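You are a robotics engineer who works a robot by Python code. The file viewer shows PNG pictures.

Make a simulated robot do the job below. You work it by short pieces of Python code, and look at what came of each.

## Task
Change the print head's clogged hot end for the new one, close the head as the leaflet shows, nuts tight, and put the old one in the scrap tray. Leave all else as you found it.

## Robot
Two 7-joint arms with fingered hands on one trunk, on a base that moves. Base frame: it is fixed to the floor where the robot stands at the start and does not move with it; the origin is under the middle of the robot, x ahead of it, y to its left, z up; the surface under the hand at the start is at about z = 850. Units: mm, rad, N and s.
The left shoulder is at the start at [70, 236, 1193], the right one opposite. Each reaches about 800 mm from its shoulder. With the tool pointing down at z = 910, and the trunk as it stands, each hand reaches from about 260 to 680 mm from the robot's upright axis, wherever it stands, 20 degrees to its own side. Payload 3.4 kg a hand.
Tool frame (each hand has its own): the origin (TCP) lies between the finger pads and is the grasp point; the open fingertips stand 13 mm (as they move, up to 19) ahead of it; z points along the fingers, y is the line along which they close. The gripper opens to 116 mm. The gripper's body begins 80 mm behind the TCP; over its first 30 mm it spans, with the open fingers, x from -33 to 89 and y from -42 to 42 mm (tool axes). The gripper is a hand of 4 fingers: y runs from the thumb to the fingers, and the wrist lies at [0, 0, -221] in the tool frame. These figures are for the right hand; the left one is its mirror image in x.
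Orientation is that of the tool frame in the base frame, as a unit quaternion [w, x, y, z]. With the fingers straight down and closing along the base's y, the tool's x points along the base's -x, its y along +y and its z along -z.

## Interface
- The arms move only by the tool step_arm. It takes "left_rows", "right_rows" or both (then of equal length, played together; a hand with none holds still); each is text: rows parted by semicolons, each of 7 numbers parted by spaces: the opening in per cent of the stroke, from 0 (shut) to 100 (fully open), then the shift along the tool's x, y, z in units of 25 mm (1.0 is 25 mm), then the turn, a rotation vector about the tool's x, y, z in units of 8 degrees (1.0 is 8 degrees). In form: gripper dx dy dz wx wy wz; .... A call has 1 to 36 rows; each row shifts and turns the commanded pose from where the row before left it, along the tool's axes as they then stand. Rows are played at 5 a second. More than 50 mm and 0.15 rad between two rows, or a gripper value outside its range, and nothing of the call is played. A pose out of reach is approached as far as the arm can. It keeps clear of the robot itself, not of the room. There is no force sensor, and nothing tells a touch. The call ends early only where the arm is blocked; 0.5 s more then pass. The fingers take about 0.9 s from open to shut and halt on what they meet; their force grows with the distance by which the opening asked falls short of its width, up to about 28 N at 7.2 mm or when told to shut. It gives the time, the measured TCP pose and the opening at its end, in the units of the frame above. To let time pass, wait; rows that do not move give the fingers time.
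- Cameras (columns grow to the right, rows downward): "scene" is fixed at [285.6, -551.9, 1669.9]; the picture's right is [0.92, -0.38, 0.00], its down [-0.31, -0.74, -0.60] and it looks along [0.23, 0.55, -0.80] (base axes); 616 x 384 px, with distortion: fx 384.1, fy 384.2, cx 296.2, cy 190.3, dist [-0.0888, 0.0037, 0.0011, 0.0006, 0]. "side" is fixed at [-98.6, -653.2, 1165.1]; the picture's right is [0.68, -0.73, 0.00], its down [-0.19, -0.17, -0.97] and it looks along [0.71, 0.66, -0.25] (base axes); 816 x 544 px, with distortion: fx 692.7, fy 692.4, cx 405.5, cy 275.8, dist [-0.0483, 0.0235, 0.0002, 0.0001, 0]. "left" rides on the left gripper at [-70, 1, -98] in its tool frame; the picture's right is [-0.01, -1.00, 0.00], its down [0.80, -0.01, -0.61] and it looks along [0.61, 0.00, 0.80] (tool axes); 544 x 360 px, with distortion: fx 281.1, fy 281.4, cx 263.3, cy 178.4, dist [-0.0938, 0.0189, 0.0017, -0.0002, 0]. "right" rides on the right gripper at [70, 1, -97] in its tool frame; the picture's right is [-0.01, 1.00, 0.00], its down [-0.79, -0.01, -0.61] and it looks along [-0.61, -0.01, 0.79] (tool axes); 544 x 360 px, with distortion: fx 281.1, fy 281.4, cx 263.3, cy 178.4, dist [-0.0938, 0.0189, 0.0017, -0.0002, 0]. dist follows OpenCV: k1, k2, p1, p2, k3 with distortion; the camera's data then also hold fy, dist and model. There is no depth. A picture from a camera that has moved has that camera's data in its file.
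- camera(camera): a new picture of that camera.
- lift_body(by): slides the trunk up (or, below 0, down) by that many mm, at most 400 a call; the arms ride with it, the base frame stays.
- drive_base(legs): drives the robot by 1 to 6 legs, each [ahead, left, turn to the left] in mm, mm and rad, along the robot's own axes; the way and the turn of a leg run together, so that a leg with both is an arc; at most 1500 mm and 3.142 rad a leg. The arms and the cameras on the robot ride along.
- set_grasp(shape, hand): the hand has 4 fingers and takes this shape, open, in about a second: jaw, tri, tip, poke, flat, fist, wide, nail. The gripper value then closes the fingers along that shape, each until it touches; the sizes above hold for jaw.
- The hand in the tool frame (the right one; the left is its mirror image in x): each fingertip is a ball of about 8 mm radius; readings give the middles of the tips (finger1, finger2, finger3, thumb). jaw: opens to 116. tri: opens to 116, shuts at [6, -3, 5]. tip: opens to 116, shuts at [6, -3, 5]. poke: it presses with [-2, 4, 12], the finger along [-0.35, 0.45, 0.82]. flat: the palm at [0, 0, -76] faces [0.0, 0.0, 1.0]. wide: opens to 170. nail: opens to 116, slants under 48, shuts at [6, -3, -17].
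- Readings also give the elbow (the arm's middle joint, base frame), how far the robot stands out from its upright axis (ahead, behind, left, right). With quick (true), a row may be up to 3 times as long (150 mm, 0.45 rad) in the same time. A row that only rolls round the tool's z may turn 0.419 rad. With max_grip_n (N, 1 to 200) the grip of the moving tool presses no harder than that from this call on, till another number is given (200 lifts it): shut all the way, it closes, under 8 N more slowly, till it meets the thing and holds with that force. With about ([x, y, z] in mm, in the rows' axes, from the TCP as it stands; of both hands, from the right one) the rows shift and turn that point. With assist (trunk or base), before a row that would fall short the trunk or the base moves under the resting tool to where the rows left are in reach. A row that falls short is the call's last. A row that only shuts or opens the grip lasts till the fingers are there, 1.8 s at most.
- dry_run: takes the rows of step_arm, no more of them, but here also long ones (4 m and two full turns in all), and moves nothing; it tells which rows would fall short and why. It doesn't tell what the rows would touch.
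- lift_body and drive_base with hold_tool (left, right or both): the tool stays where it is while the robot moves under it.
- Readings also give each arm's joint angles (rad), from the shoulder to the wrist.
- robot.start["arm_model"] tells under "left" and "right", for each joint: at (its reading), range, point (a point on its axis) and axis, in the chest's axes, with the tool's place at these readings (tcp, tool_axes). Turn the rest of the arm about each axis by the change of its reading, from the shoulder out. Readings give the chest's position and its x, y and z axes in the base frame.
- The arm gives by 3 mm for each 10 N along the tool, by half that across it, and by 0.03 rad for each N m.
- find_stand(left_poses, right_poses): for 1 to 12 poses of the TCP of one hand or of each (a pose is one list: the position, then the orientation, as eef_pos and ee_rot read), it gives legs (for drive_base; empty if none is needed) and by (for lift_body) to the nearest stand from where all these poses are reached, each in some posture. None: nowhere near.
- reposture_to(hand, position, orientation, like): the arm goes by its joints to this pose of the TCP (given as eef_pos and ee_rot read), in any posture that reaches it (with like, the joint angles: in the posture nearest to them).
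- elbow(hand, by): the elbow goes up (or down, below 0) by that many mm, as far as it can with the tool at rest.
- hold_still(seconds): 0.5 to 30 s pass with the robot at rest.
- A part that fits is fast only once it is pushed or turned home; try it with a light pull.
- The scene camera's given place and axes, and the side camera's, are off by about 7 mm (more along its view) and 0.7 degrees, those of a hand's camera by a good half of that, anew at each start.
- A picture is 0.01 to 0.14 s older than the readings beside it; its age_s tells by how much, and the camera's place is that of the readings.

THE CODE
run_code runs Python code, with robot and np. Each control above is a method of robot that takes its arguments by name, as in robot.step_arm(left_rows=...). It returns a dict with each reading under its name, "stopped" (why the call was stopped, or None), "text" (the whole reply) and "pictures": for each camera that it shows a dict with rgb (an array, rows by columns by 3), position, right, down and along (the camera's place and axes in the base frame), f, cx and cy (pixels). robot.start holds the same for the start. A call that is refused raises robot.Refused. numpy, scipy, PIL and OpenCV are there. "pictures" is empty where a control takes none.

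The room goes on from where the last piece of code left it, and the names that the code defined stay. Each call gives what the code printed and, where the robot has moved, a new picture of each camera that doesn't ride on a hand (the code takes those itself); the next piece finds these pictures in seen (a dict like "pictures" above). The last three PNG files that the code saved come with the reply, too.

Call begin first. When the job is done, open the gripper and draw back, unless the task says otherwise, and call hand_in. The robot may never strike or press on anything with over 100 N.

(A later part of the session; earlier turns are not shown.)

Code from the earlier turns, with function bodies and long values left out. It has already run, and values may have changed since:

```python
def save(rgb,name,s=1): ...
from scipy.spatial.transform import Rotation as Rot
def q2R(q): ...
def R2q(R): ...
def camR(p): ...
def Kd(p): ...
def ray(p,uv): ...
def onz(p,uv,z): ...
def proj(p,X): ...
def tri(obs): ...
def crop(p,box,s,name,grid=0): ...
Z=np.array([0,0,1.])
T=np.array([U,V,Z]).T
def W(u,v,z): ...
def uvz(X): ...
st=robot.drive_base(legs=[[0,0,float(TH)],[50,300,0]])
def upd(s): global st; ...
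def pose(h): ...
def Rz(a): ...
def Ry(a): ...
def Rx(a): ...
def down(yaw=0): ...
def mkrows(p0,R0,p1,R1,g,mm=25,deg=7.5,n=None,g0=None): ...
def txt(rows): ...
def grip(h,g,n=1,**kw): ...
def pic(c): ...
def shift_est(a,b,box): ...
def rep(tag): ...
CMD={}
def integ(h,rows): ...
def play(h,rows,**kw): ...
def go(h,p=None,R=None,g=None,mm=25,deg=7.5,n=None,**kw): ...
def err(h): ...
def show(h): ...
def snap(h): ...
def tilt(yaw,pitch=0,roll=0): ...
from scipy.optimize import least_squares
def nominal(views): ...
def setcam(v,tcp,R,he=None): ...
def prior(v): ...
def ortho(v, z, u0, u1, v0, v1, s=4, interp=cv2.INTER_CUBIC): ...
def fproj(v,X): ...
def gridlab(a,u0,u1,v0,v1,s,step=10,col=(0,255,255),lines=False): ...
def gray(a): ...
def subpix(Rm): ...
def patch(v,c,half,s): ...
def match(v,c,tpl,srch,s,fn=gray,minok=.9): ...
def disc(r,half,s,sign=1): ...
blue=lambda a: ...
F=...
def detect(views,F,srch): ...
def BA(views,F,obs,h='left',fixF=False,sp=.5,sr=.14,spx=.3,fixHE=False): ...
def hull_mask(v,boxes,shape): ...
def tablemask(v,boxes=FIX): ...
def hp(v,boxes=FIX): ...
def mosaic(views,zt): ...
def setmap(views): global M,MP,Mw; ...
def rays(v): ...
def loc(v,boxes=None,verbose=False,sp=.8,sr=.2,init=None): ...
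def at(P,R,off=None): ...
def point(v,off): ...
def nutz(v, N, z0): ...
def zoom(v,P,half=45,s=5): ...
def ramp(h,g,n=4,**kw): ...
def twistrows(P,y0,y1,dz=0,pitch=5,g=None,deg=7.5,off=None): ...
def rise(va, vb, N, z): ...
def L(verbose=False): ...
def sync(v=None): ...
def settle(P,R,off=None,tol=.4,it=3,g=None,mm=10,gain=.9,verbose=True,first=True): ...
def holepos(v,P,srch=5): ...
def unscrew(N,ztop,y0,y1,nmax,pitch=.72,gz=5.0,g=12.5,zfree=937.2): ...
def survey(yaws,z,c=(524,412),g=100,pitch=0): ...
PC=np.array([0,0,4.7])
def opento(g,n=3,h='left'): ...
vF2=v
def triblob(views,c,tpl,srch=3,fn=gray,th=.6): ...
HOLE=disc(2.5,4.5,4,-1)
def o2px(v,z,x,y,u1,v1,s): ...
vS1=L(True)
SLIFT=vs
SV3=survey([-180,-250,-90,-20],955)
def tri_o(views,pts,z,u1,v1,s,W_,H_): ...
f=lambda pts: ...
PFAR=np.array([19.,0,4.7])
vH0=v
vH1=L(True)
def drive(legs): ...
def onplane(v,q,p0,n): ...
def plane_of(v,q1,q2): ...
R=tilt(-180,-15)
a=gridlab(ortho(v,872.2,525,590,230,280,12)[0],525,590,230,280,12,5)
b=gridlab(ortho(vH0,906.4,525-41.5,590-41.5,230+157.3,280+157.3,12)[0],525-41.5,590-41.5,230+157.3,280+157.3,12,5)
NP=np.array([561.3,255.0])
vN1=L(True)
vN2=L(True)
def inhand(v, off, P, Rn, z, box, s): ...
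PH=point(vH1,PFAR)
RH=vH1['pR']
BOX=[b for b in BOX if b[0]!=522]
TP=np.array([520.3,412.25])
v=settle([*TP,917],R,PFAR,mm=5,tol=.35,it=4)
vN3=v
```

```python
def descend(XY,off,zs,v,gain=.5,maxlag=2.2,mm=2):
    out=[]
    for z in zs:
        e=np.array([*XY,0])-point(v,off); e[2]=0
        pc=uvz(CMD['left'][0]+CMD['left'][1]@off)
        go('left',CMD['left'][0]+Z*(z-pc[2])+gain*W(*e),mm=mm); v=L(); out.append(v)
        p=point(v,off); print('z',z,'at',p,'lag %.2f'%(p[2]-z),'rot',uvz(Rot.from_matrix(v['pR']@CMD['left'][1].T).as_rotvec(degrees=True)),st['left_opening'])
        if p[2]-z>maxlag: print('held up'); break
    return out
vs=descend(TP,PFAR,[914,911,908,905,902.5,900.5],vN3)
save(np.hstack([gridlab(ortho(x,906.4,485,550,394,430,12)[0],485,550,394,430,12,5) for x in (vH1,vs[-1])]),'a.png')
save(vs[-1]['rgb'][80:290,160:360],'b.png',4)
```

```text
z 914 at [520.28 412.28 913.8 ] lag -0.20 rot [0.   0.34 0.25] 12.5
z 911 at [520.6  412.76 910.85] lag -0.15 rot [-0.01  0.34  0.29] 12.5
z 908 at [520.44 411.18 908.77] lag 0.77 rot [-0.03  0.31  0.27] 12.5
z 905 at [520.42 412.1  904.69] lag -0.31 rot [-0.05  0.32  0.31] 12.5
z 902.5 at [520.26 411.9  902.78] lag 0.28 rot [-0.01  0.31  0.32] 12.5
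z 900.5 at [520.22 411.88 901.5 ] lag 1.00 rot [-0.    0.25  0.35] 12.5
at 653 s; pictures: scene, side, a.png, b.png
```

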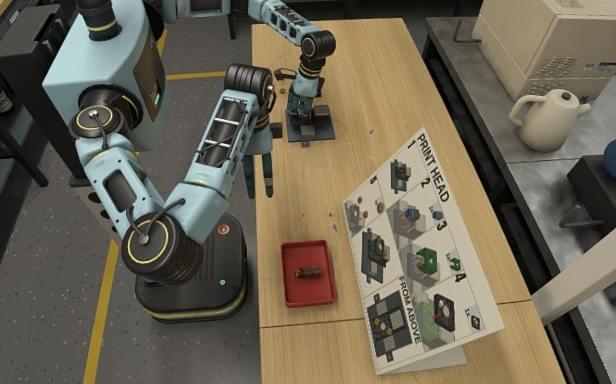

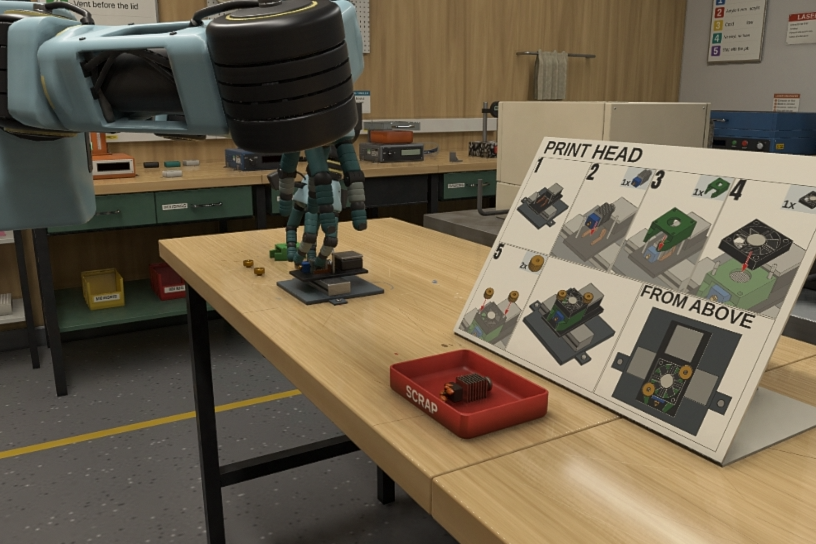

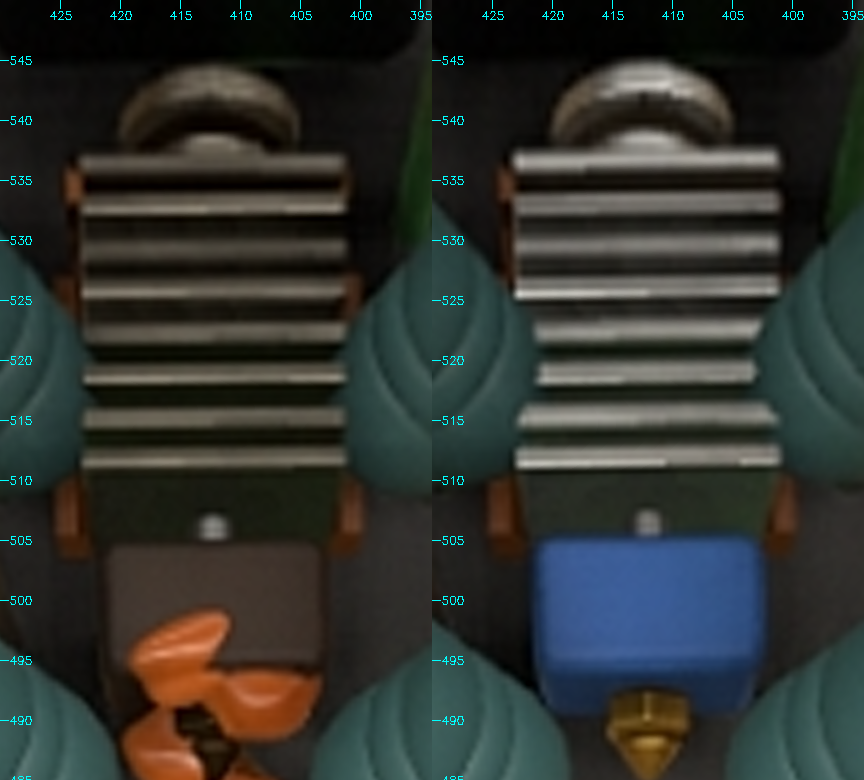

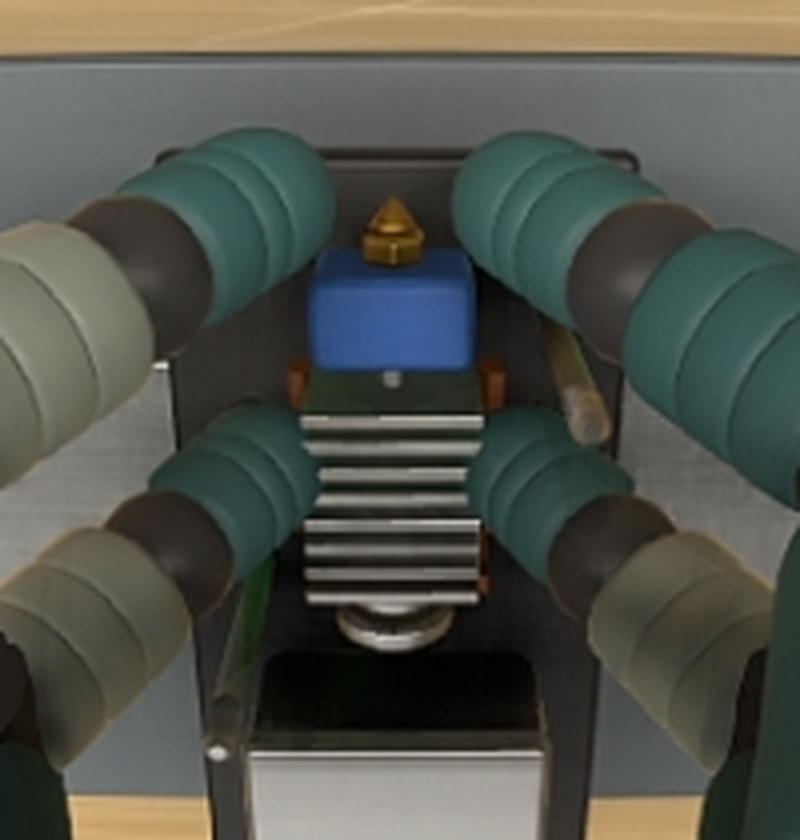

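```python
vs=descend(TP,PFAR,[899.2],vs[-1],gain=0,maxlag=9)
go('left',CMD['left'][0]+Z*1.2)
opento(28,6); v=sync(); print(point(v,PFAR))
go('left',at([*TP,960],R,PFAR),R,mm=6); sync()
SV5=survey([-180,-250,-90],955)
go('left',W(524,385,955),tilt(-90,25),mm=15); SV5.append(sync())
ims=[gridlab(ortho(v,906.4,484,554,384,440,6)[0],484,554,384,440,6) for v in SV5+[SV3[i] for i in (0,1,2,4)]]
save(np.vstack([np.hstack(ims[:4]),np.hstack(ims[4:])]),'a.png')
```

```text
z 899.2 at [520.23 411.87 901.37] lag 2.17 rot [-0.01  0.18  0.35] 12.5
[519.98 411.72 899.68]
at 670 s; pictures: scene, side, a.png
```

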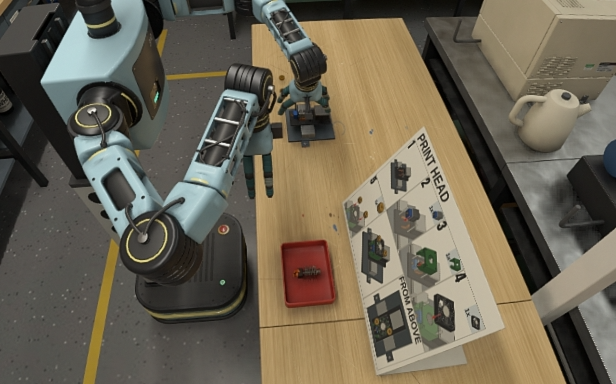

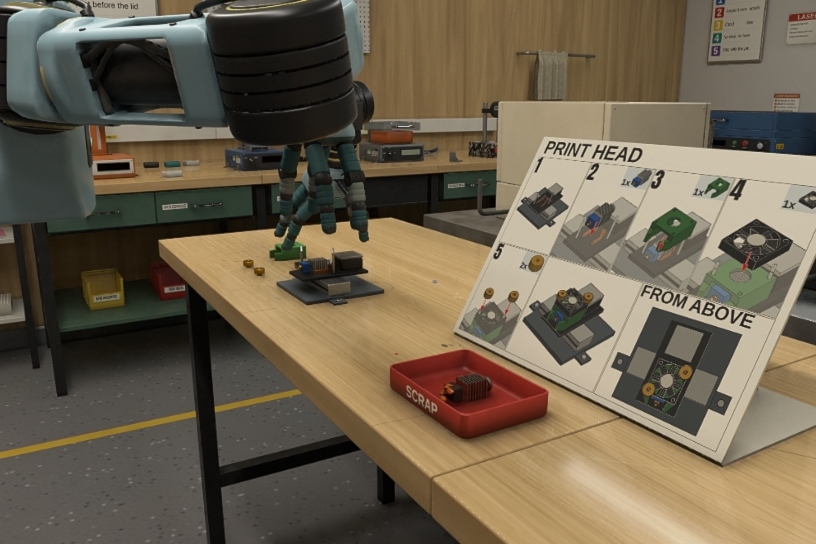

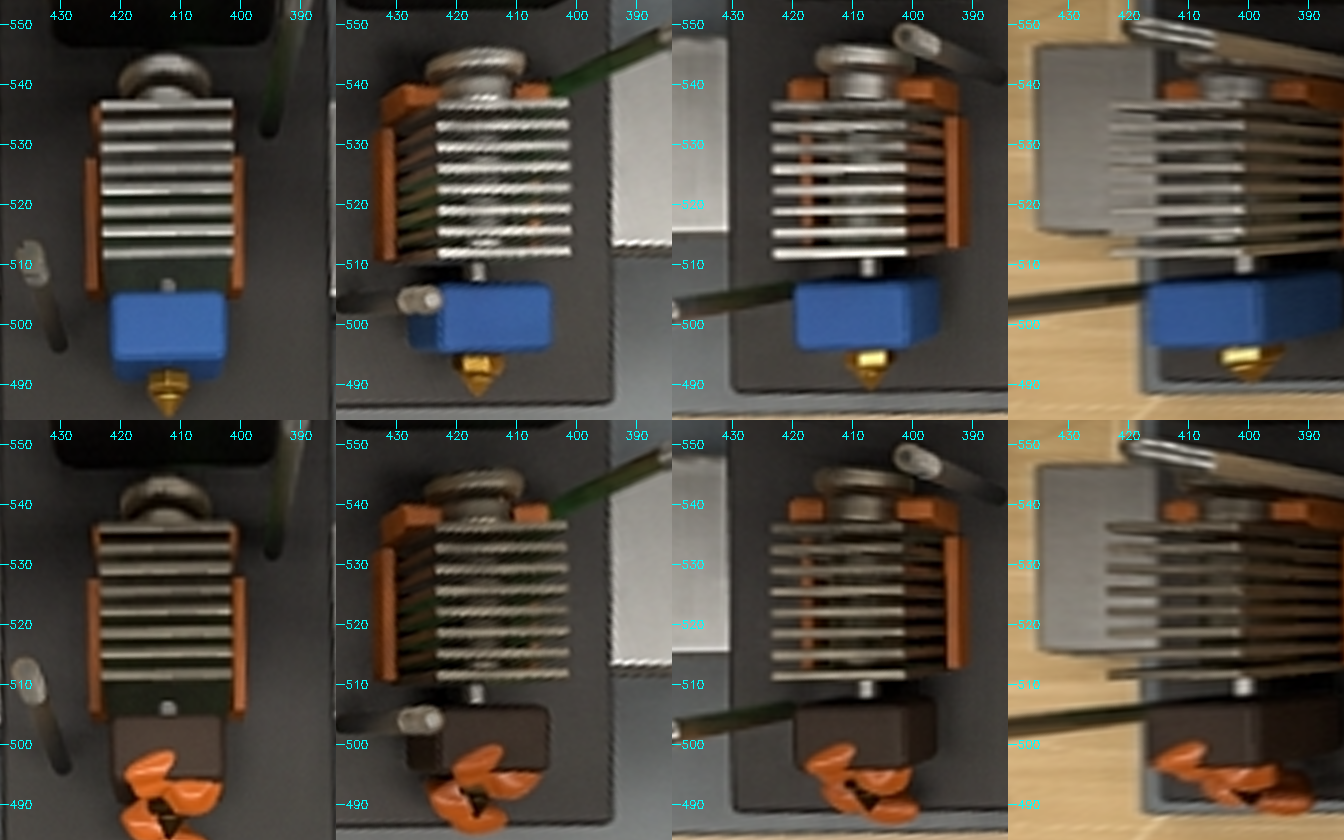

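```python
def holes4(v,c,z,srch=3.5,tpl=None,fn=gray):
    P=[];sc=[]
    for du,dv in ((20.15,20.15),(20.15,-20.15),(-20.15,-20.15),(-20.15,20.15)):
        m=match(v,np.array([c[0]+du,c[1]+dv,z]),HOLE if tpl is None else tpl,srch,4,fn); P.append(m[0][:2]); sc.append(m[2])
    P=np.array(P); ctr=P.mean(0); Q=np.array([[1,1],[1,-1],[-1,-1],[-1,1.]])
    zc=((P-ctr)@[1,1j])/(Q@[1,1j]); k=zc.mean()
    return dict(c=ctr,yaw=float(np.degrees(np.angle(k))),half=float(abs(k)),res=float(abs(zc-k).max()),sc=np.round(sc,2),P=P)
def pr(h): print('c',h['c'],'yaw %.2f half %.2f res %.2f'%(h['yaw'],h['half'],h['res']),h['sc'])
R=down(-180)
go('left',W(524,412,985),R,g=57,mm=15)
go('left',at([573,683,980],R,PC),R,mm=20)
go('left',at([573,683,895],R,PC),R,mm=15); v=sync(); h=holes4(v,(573,683),876.4); pr(h)
R1=down(-180+h['yaw'])
v=settle([*h['c'],868.4],R1,PC,mm=5,tol=.5); h=holes4(v,h['c'],876.4); pr(h)
save(v['rgb'],'a.png',2)
```

```text
c [573.56 683.57] yaw -0.70 half 20.29 res 0.06 [0.95 0.97 0.96 0.97]
settled [573.14 683.21 868.83] e [ 0.42  0.36 -0.43] k 3 cc 0.70 rot [-0.3   0.16 -0.23]
c [573.59 683.54] yaw -0.75 half 20.29 res 0.01 [0.98 0.97 0.97 0.97]
at 682 s; pictures: scene, side, a.png
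```

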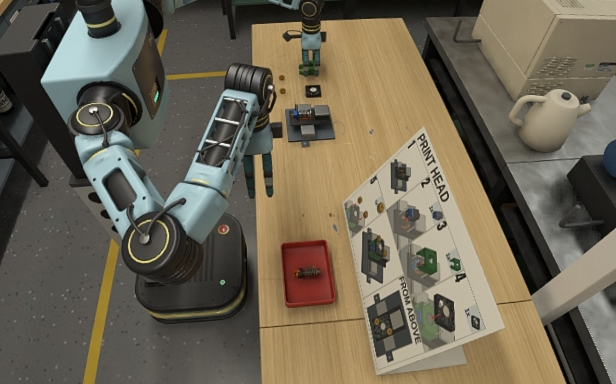

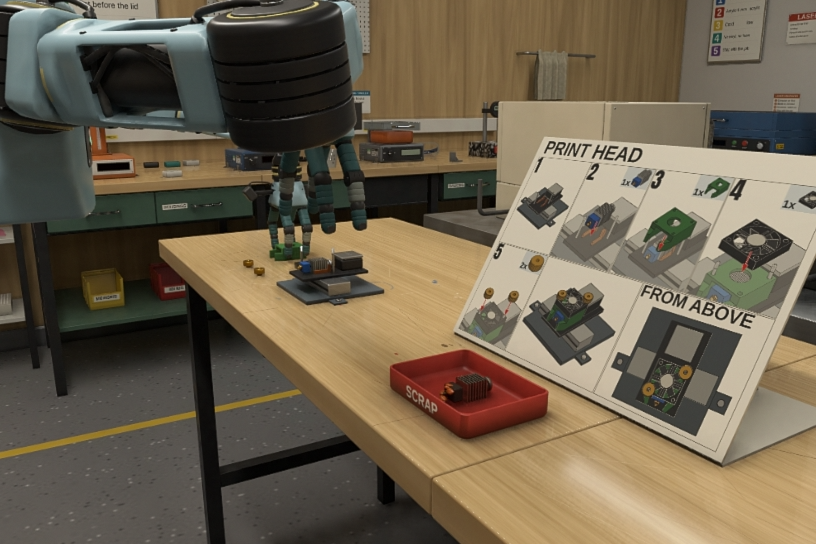

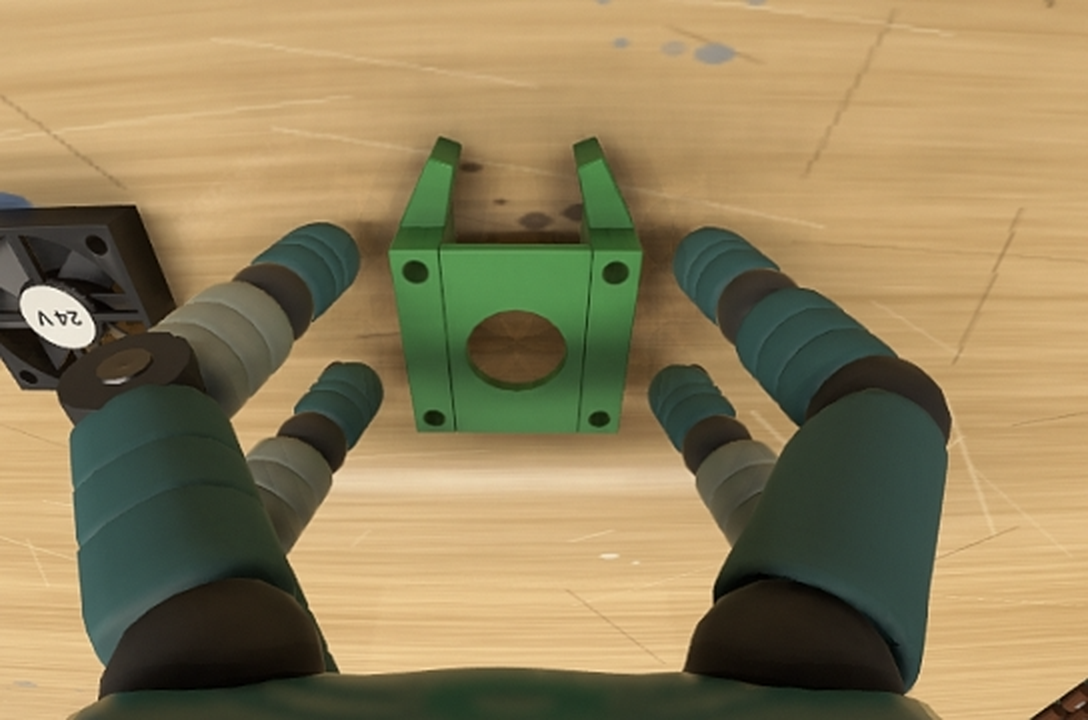

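```python
SQ=np.array([[1,1,0],[1,-1,0],[-1,-1,0],[-1,1,0.]])*20.22
def partpose(v,dz,tpl=None,fn=gray,off=PC):
    # pose of a held 4-hole part (top face) in table coords, from one picture
    c=point(v,off); z=c[2]+dz; h=holes4(v,c[:2],z,tpl=tpl,fn=fn)
    px=np.array([fproj(v,W(*p,z))[0] for p in h['P']])
    def res(x): return np.r_[((fproj(v,(SQ@Rot.from_rotvec(np.radians(x[3:])).as_matrix().T+x[:3])@T.T)-px)/.1).ravel(),x[3:5]/1.]
    s=least_squares(res,np.r_[h['c'],z,0,0,h['yaw']]); return s.x,h['sc'],float(np.sqrt(2*s.cost))
print('ref seated',partpose(vS1,7.9)); 
for x in SLIFT[3:]: print('ref',point(x,PC),partpose(x,7.9))
ramp('left',46,3); ramp('left',38,4); grip('left',38,2); print(st['left_opening'],st['left_fingertips'])
v=L(); print('gripped',point(v,PC),partpose(v,7.6))
go('left',CMD['left'][0]+Z*20,mm=4); v=sync(); print('lifted',point(v,PC),partpose(v,7.6))
BOX=[b for b in BOX if b[0]!=530]
go('left',at([573,683,975],R1,PC),R1,mm=12)
ST=np.array([523.82,412.2]); R=down(-180+.45)
go('left',at([*ST,975],R,PC),R,mm=14); sync()
v=settle([*ST,956],R,PC,mm=6,tol=.6,it=1); print('over',point(v,PC),partpose(v,7.6))
save(np.hstack([x['rgb'][0:240,140:380] for x in (v,SLIFT[-1])]),'a.png',3)
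```

```text
ref seated (array([523.75, 412.35, 910.51,  -0.27,  -0.2 ,  -0.7 ]), array([0.97, 0.83, 0.97, 0.63], dtype=float32), 5.484468539480915)
ref [523.42 412.43 923.94] (array([523.63, 412.61, 931.58,   0.04,  -0.21,  -0.45]), array([0.97, 0.96, 0.96, 0.95], dtype=float32), 0.4738048920094513)
ref [523.73 412.3  933.52] (array([523.91, 412.54, 941.13,  -0.06,  -0.21,  -0.61]), array([0.97, 0.96, 0.97, 0.96], dtype=float32), 0.4881136575462722)
ref [523.54 412.   944.45] (array([523.72, 412.25, 952.07,   0.01,  -0.13,  -0.67]), array([0.97, 0.96, 0.97, 0.97], dtype=float32), 0.22968581196803986)
ref [523.54 412.74 956.39] (array([523.7 , 412.98, 964.03,   0.01,  -0.18,  -0.65]), array([0.97, 0.96, 0.97, 0.97], dtype=float32), 0.37929870714724007)
45.8 [[-19.5, 30.7, 5.3], [19.2, 30.2, 4.9], [19.3, -31.3, 3.1], [-19.6, -31.0, 4.6]]
gripped [573.14 682.67 868.84] (array([573.24, 682.89, 876.95,   0.15,   0.01,  -1.18]), array([0.97, 0.96, 0.95, 0.96], dtype=float32), 0.546989603701695)
lifted [573.24 682.65 888.49] (array([573.31, 682.86, 896.6 ,   0.18,  -0.01,  -1.16]), array([0.97, 0.96, 0.96, 0.96], dtype=float32), 0.5371774794647246)
settled [523.64 411.69 955.77] e [0.18 0.51 0.23] k 1 cc 0.88 rot [-0.27  0.23  0.18]
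over [523.64 411.69 955.77] (array([523.79, 411.97, 963.84,   0.03,   0.12,   0.32]), array([0.96, 0.97, 0.97, 0.96], dtype=float32), 0.5864414019494324)
at 697 s; pictures: scene, side, a.png
```

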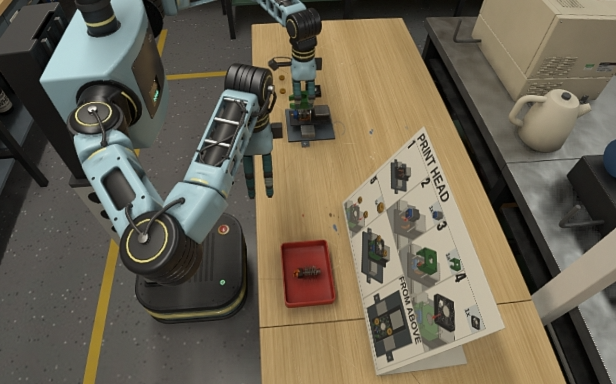

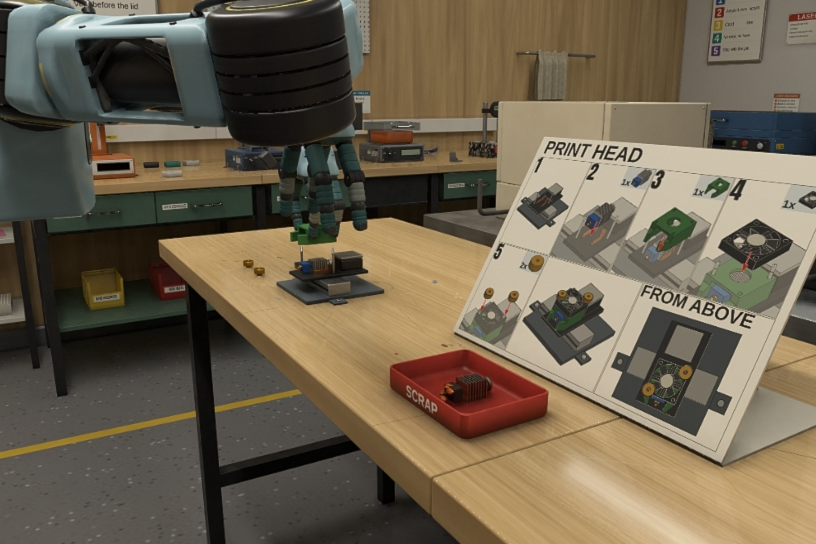

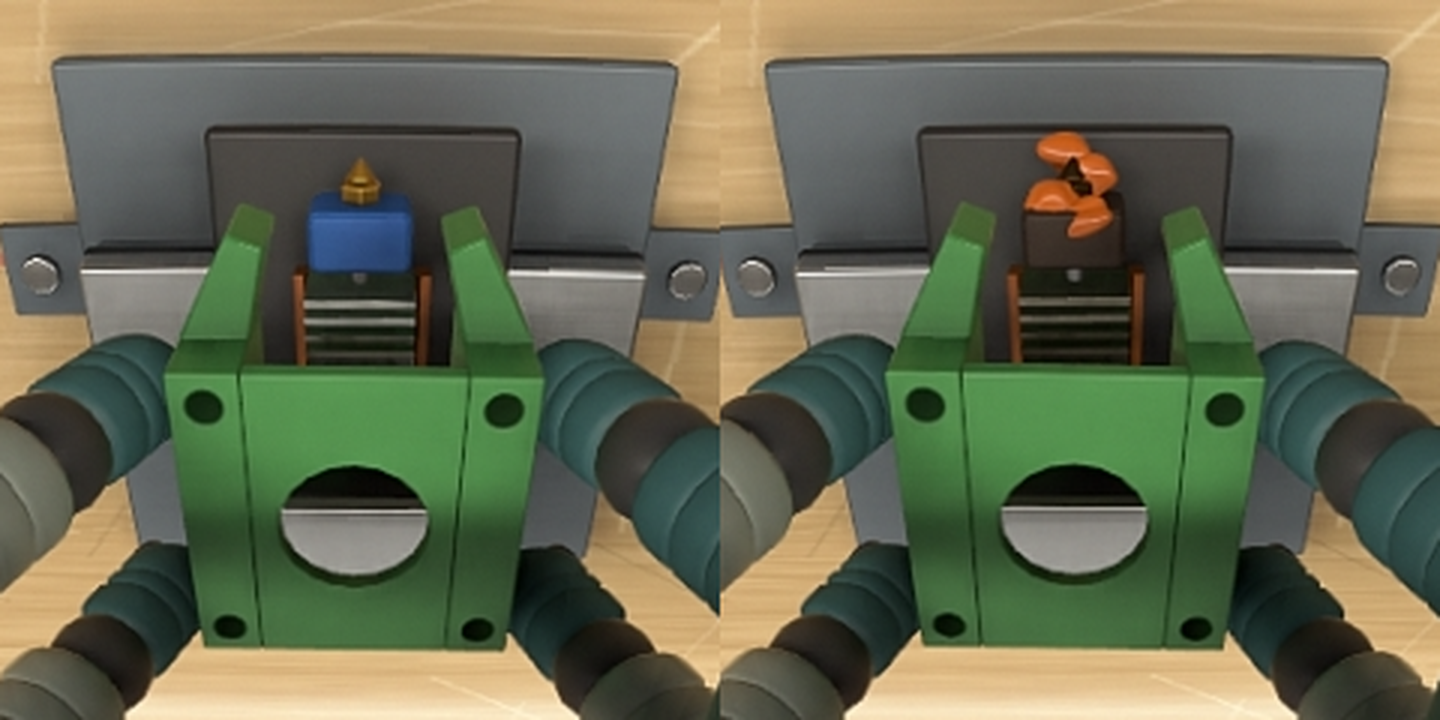

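```python
XY=ST-[.15,.25]
vs=descend(XY,PC,[950,947.5,945,942.5,940,934],v,maxlag=1.9)
print(partpose(vs[-1],8.05))
save(vs[-1]['rgb'][0:240,140:380],'a.png',3)
```

```text
z 950 at [524.65 411.4  949.98] lag -0.02 rot [-0.28  0.25  0.17] 45.8
z 947.5 at [523.69 412.17 948.11] lag 0.61 rot [-0.29  0.25  0.18] 45.8
z 945 at [523.95 411.1  945.48] lag 0.48 rot [-0.28  0.24  0.17] 46.0
z 942.5 at [523.66 412.17 943.13] lag 0.63 rot [-0.29  0.22  0.18] 46.0
z 940 at [523.67 411.35 940.06] lag 0.06 rot [-0.27  0.25  0.18] 46.0
z 934 at [523.82 411.69 934.43] lag 0.43 rot [-0.28  0.25  0.17] 46.0
(array([523.97, 411.97, 942.51,   0.08,   0.17,   0.33]), array([0.96, 0.97, 0.97, 0.97], dtype=float32), 0.8267542898764038)
at 704 s; pictures: scene, side, a.png
```

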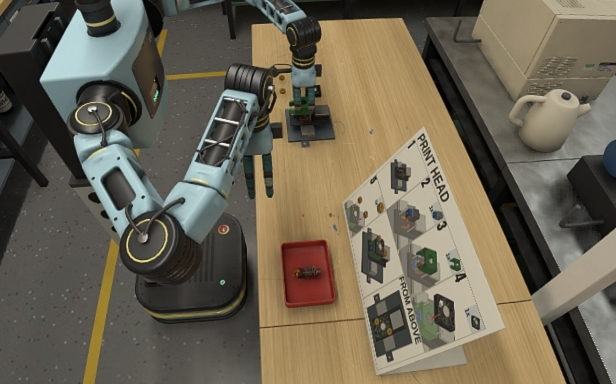

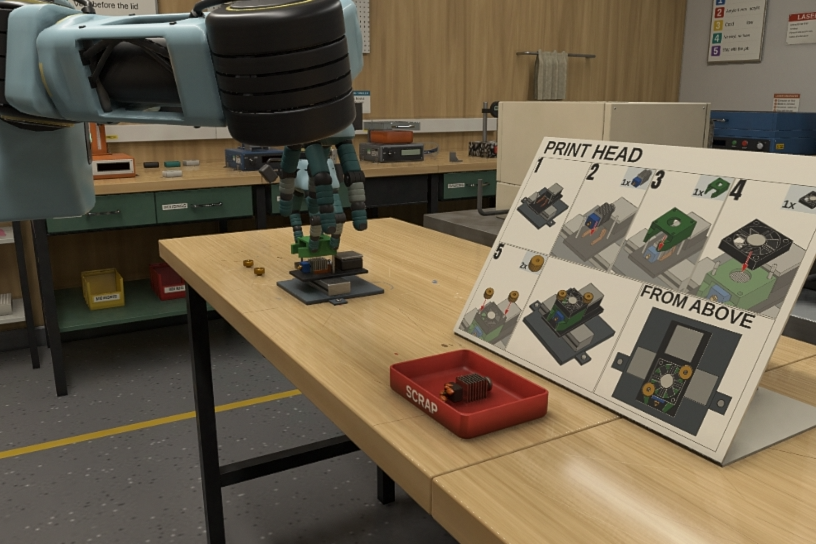

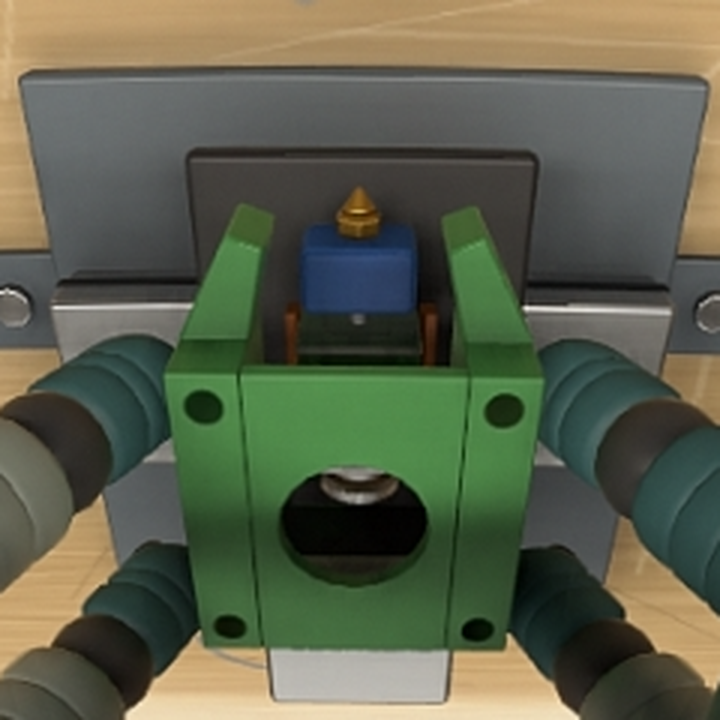

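```python
vs=descend(XY,PC,[926,918,911,906,903,901,900],vs[-1],maxlag=1.9,mm=2.5)
print(partpose(vs[-1],8.05))
va=vs[-1]
if point(va,PC)[2]<903.5:
    opento(56,6); vb=sync(); print(point(vb,PC))
    go('left',at([*ST,950],R,PC),R,mm=6); vc=sync(); pr(holes4(vc,ST,910.5))
    save(np.hstack([x['rgb'][0:240,140:380] for x in (va,vb,vc)]),'a.png',2)
```

```text
z 926 at [523.39 411.47 926.46] lag 0.46 rot [-0.29  0.25  0.19] 46.0
z 918 at [523.37 412.31 917.41] lag -0.59 rot [-0.31  0.24  0.16] 45.7
z 911 at [523.38 411.51 911.06] lag 0.06 rot [-0.31  0.25  0.18] 46.0
z 906 at [523.86 412.62 906.11] lag 0.11 rot [-0.32  0.23  0.17] 46.0
z 903 at [523.35 412.17 903.2 ] lag 0.20 rot [-0.32  0.21  0.2 ] 45.4
z 901 at [523.59 412.   902.09] lag 1.09 rot [-0.33  0.19  0.17] 45.8
z 900 at [523.6  411.93 901.97] lag 1.97 rot [-0.29  0.17  0.18] 45.8
held up
(array([523.61, 412.28, 910.4 ,  -0.04,  -0.21,   0.37]), array([0.97, 0.81, 0.96, 0.71], dtype=float32), 4.1765319816058675)
[523.64 412.21 899.99]
c [523.51 412.21] yaw 0.43 half 20.22 res 0.12 [0.98 0.8  0.98 0.84]
at 717 s; pictures: scene, side, a.png
```

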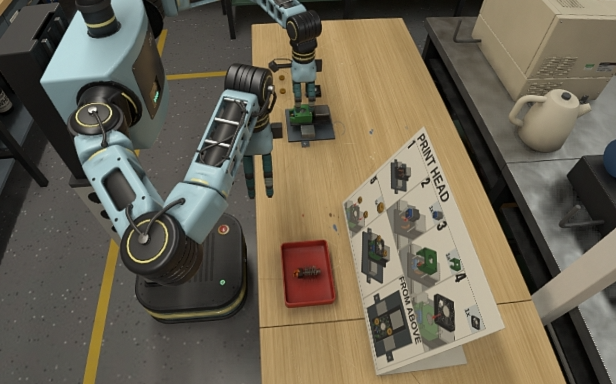

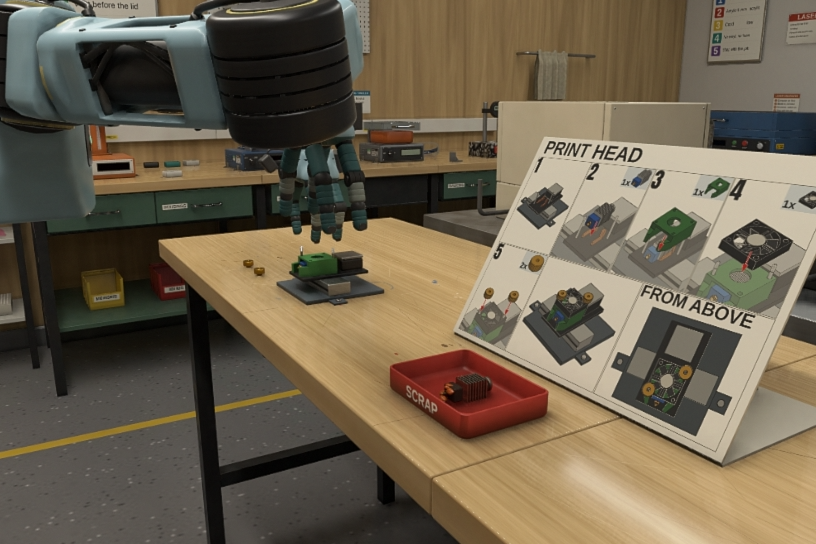

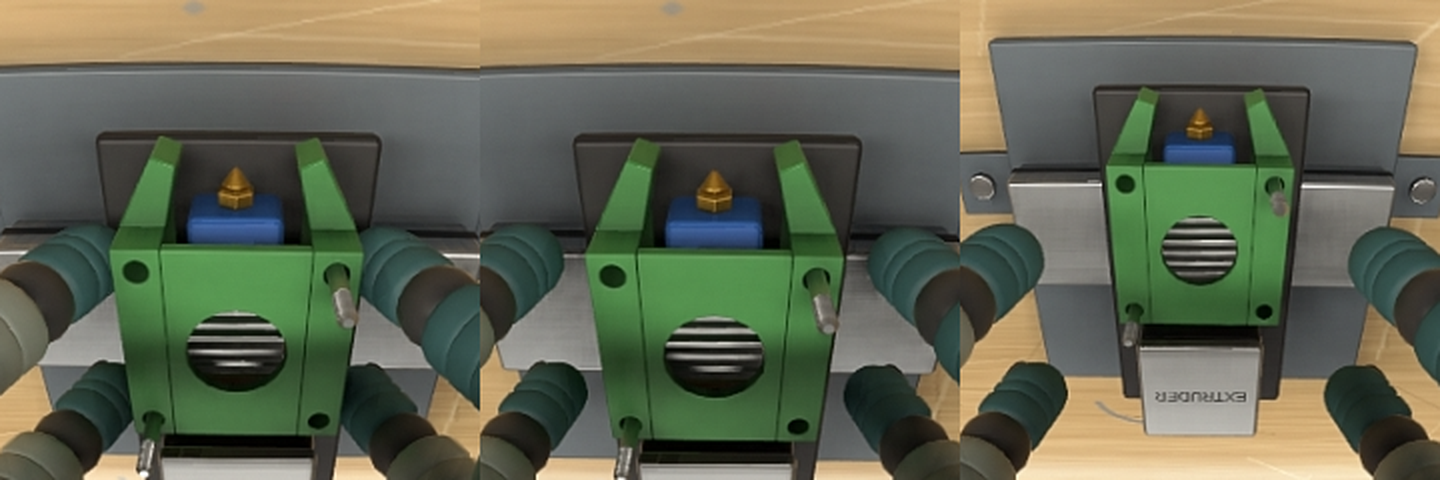

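```python
print('fan ref',partpose(vF2,4.8))
R=down(-180)
go('left',at([*ST,965],R,PC),R,mm=15)
go('left',at([572,565,965],R,PC),R,mm=20,g=54)
go('left',at([572,565,880],R,PC),R,mm=15); v=sync(); h=holes4(v,(572,565),862.5); pr(h)
R1=down(-180+h['yaw'])
v=settle([*h['c'],863],R1,PC,mm=5,tol=.5,it=2); h=holes4(v,h['c'],862.5); pr(h)
vs=descend(h['c'],PC,[860.5,859],v,maxlag=1.2); v=vs[-1]
save(v['rgb'],'a.png',2)
```

```text
fan ref (array([524.13, 411.59, 943.96,   0.17,   0.  ,  -0.21]), array([0.86, 0.82, 0.95, 0.93], dtype=float32), 0.24436188525231378)
c [571.81 564.26] yaw -0.87 half 20.23 res 0.10 [0.8  0.77 0.85 0.77]
settled [571.75 564.05 863.05] e [ 0.05  0.21 -0.05] k 2 cc 0.77 rot [-0.37  0.11  0.09]
c [571.67 564.35] yaw -0.89 half 20.24 res 0.05 [0.87 0.84 0.94 0.91]
z 860.5 at [571.96 564.25 861.5 ] lag 1.00 rot [-0.38  0.08  0.09] 62.5
z 859 at [571.15 564.22 860.08] lag 1.08 rot [-0.39  0.09  0.06] 62.5
at 726 s; pictures: scene, side, a.png
```

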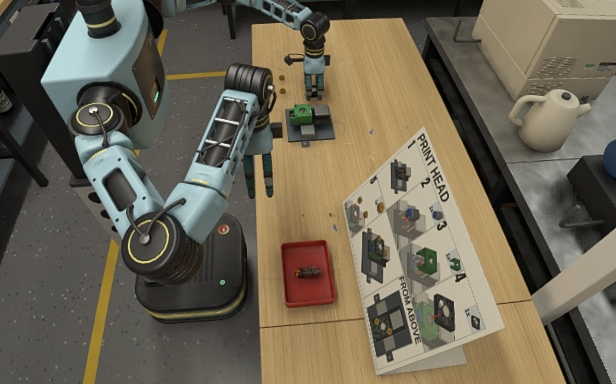

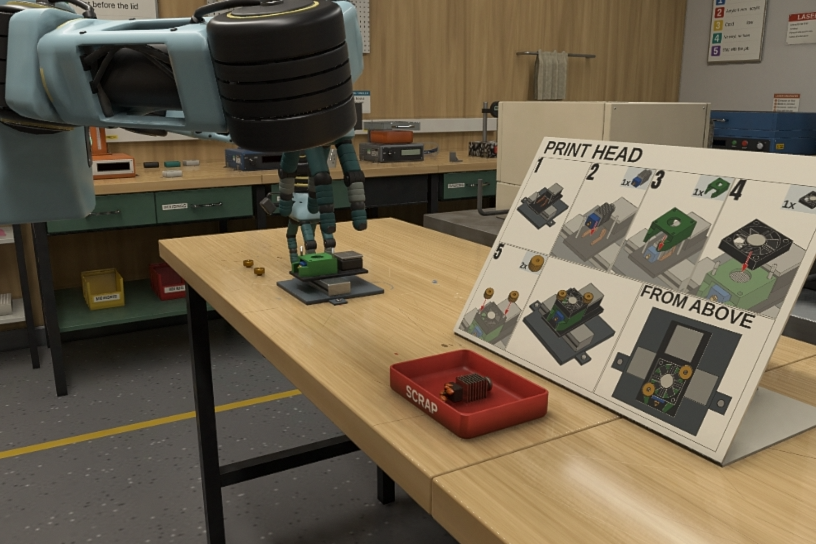

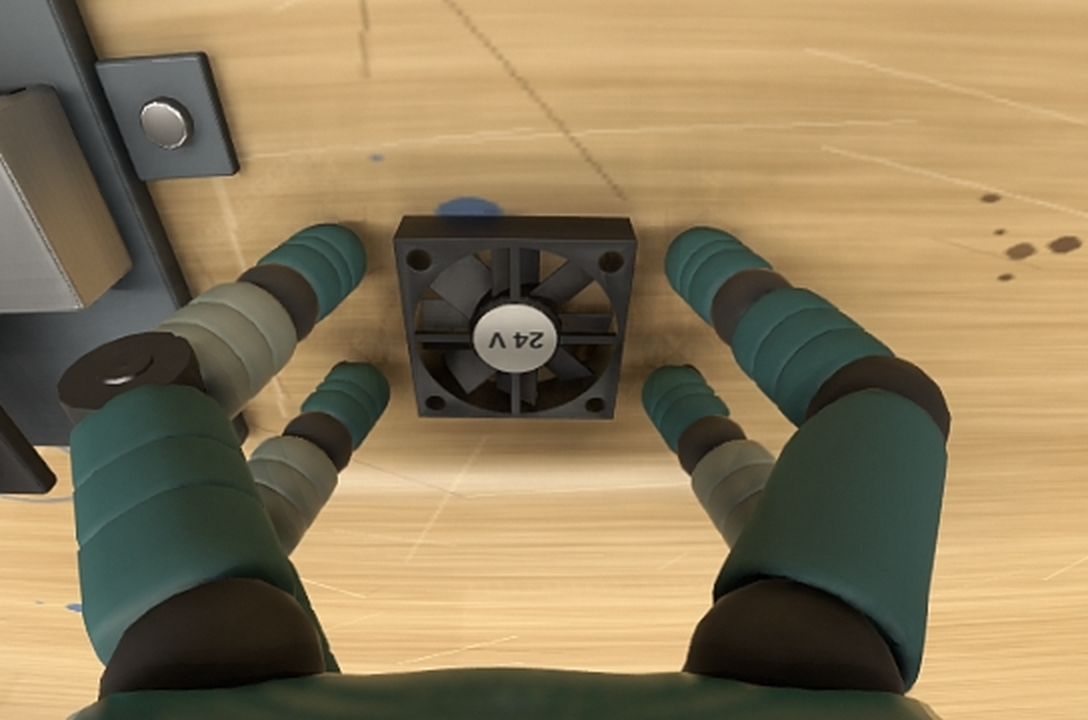

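```python
go('left',CMD['left'][0]-Z*1.0); v=L(); print(point(v,PC))
ramp('left',46,3); ramp('left',38,4); grip('left',38,2); print(st['left_opening'],st['left_fingertips'])
v=L(); print('gripped',point(v,PC),partpose(v,3.5))
go('left',CMD['left'][0]+Z*15,mm=3); v=sync(); print('lifted',point(v,PC),partpose(v,3.5),st['left_opening'],st['left_fingertips'])
save(v['rgb'][0:240,140:380],'a.png',3)
```

```text
[571.01 564.4  859.43]
46.3 [[-18.2, 30.3, 3.8], [18.9, 29.9, 3.5], [18.6, -30.6, 5.1], [-19.1, -30.8, 3.9]]
gripped [571.06 564.44 858.81] (array([571.68, 564.78, 863.23,   0.24,   0.21,  -1.19]), array([0.88, 0.81, 0.94, 0.91], dtype=float32), 1.004915837912625)
lifted [570.84 563.9  873.04] (array([571.5 , 564.14, 877.15,   0.07,  -0.07,  -1.13]), array([0.85, 0.79, 0.95, 0.91], dtype=float32), 0.852261190661763) 45.8 [[-19.3, 31.4, 4.2], [19.0, 30.9, 4.8], [18.6, -30.6, 5.1], [-18.9, -31.0, 4.7]]
at 731 s; pictures: scene, side, a.png
```

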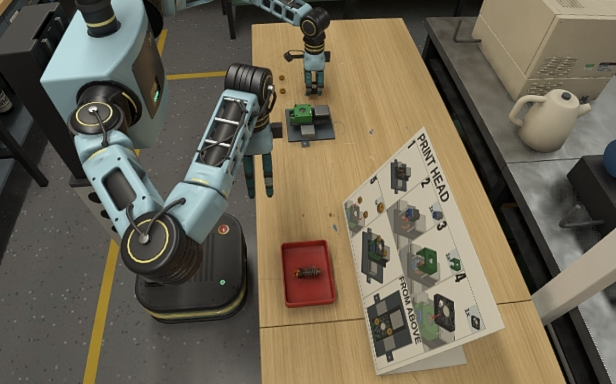

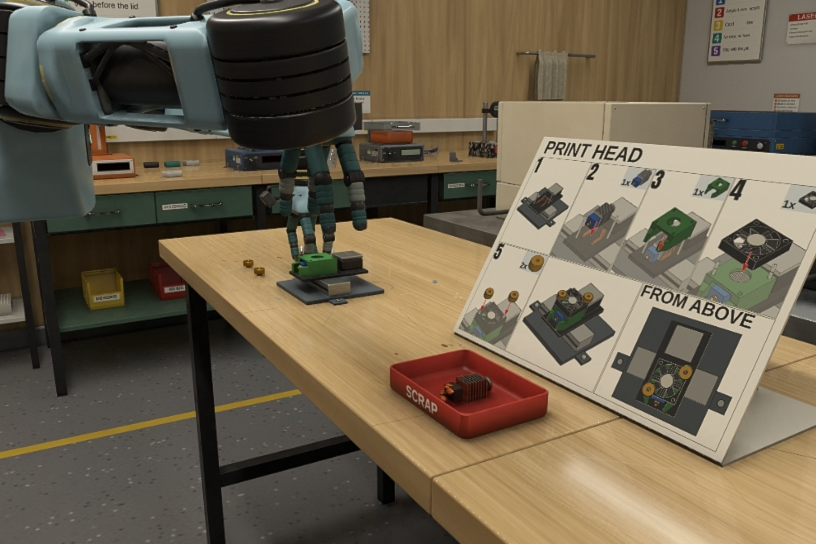

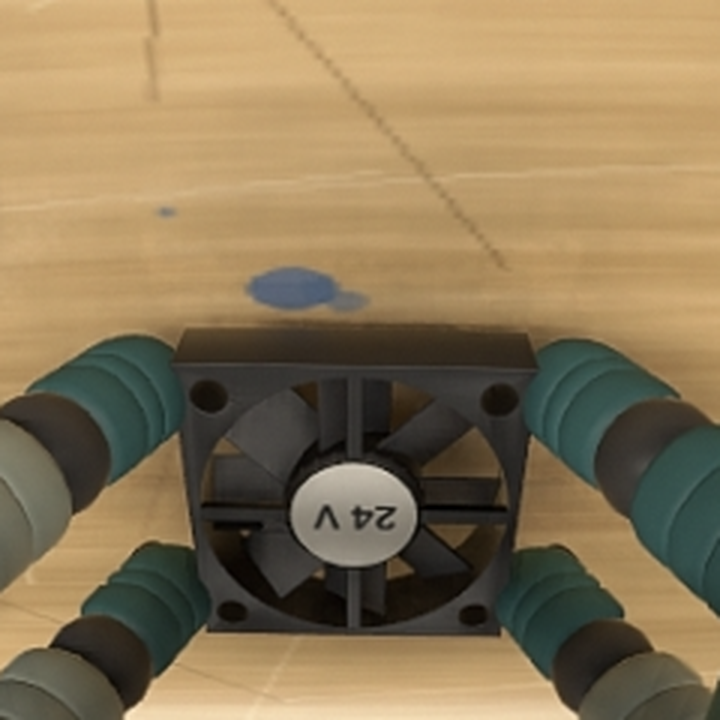

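```python
BOX=[b for b in BOX if b[0]!=544]
go('left',at([571,564,965],R1,PC),R1,mm=10)
R=down(-180+.6)
go('left',at([*ST,965],R,PC),R,mm=12); sync()
v=settle([*(ST-[.6,.25]),944],R,PC,mm=6,tol=.6,it=1); pp=partpose(v,4.1); print('over',point(v,PC),pp)
XY=ST-(pp[0][:2]-point(v,PC)[:2]); print(XY)
vs=descend(XY,PC,[939,936.5,934,931.5,929],v,maxlag=1.9)
print(partpose(vs[-1],4.1))
save(vs[-1]['rgb'][0:240,140:380],'a.png',3)
```

```text
settled [523.3  411.63 943.73] e [-0.08  0.32  0.27] k 0 cc 0.90 rot [-0.05  0.12 -0.35]
over [523.3  411.63 943.73] (array([523.9 , 411.86, 947.83,   0.26,  -0.17,  -0.09]), array([0.83, 0.77, 0.95, 0.93], dtype=float32), 0.7862304572308193)
[523.22 411.97]
z 939 at [523.87 412.67 939.82] lag 0.82 rot [-0.07  0.16  0.15] 45.8
z 936.5 at [523.1  411.87 937.  ] lag 0.50 rot [-0.06  0.15  0.15] 45.8
z 934 at [523.28 411.91 934.08] lag 0.08 rot [-0.07  0.16  0.15] 45.8
z 931.5 at [523.57 412.45 931.73] lag 0.23 rot [-0.07  0.14  0.14] 45.8
z 929 at [522.72 412.34 929.4 ] lag 0.40 rot [-0.07  0.15  0.14] 45.8
(array([523.37, 412.6 , 933.49,   0.33,  -0.16,   0.37]), array([0.84, 0.79, 0.95, 0.9 ], dtype=float32), 1.036036907081735)
at 743 s; pictures: scene, side, a.png
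```

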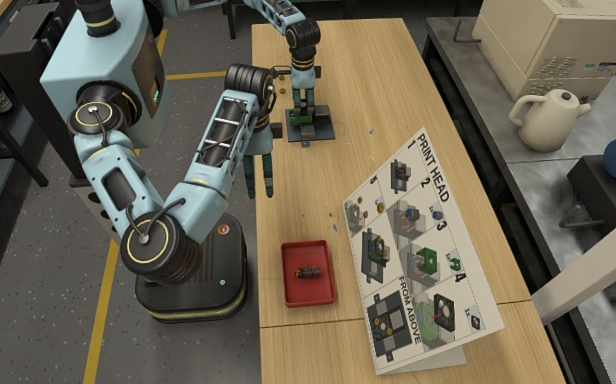

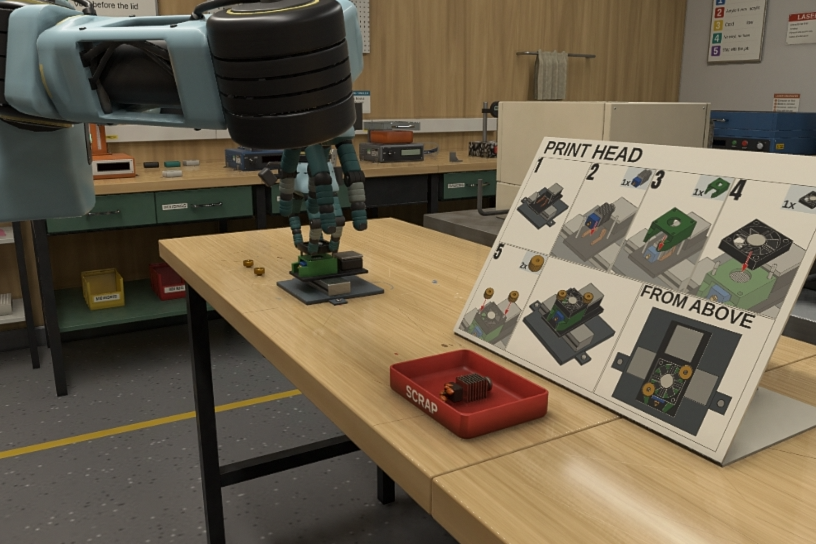

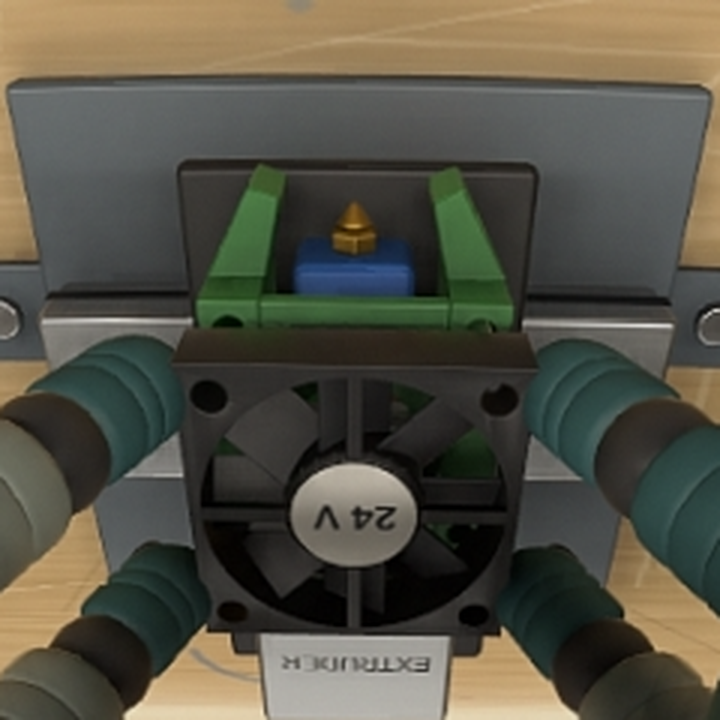

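```python
vs=descend(XY,PC,[924,920.5,918.5,917],vs[-1],maxlag=1.9)
va=vs[-1]; print(partpose(va,4.1))
if point(va,PC)[2]<919.8:
    opento(56,6); vb=sync(); print(point(vb,PC))
    go('left',at([*ST,955],R,PC),R,mm=6); vc=sync(); pr(holes4(vc,ST,922.7))
    print('label',match(vc,np.array([*ST,922.8]),F['label'][1],3,4))
    save(np.hstack([x['rgb'][0:240,140:380] for x in (va,vb,vc)]),'a.png',2)
```

```text
z 924 at [522.96 411.52 924.9 ] lag 0.90 rot [-0.04  0.18  0.16] 45.8
z 920.5 at [523.09 411.51 919.93] lag -0.57 rot [-0.08  0.16  0.19] 45.8
z 918.5 at [523.17 411.51 919.12] lag 0.62 rot [-0.09  0.12  0.19] 45.8
z 917 at [523.13 411.59 918.53] lag 1.53 rot [-0.11  0.12  0.17] 45.8
(array([520.27, 413.81, 926.7 ,  -6.33,  -1.46,   0.7 ]), array([ 0.87, -1.  ,  0.95, -1.  ]), 80.47847978651113)
[522.46 411.87 916.9 ]
c [522.69 412.32] yaw -2.25 half 20.95 res 1.65 [0.85 0.42 0.91 0.36]
label (array([523.34, 412.29, 922.8 ]), array([259.31, 132.58]), np.float32(0.8981287))
at 750 s; pictures: scene, side, a.png
```

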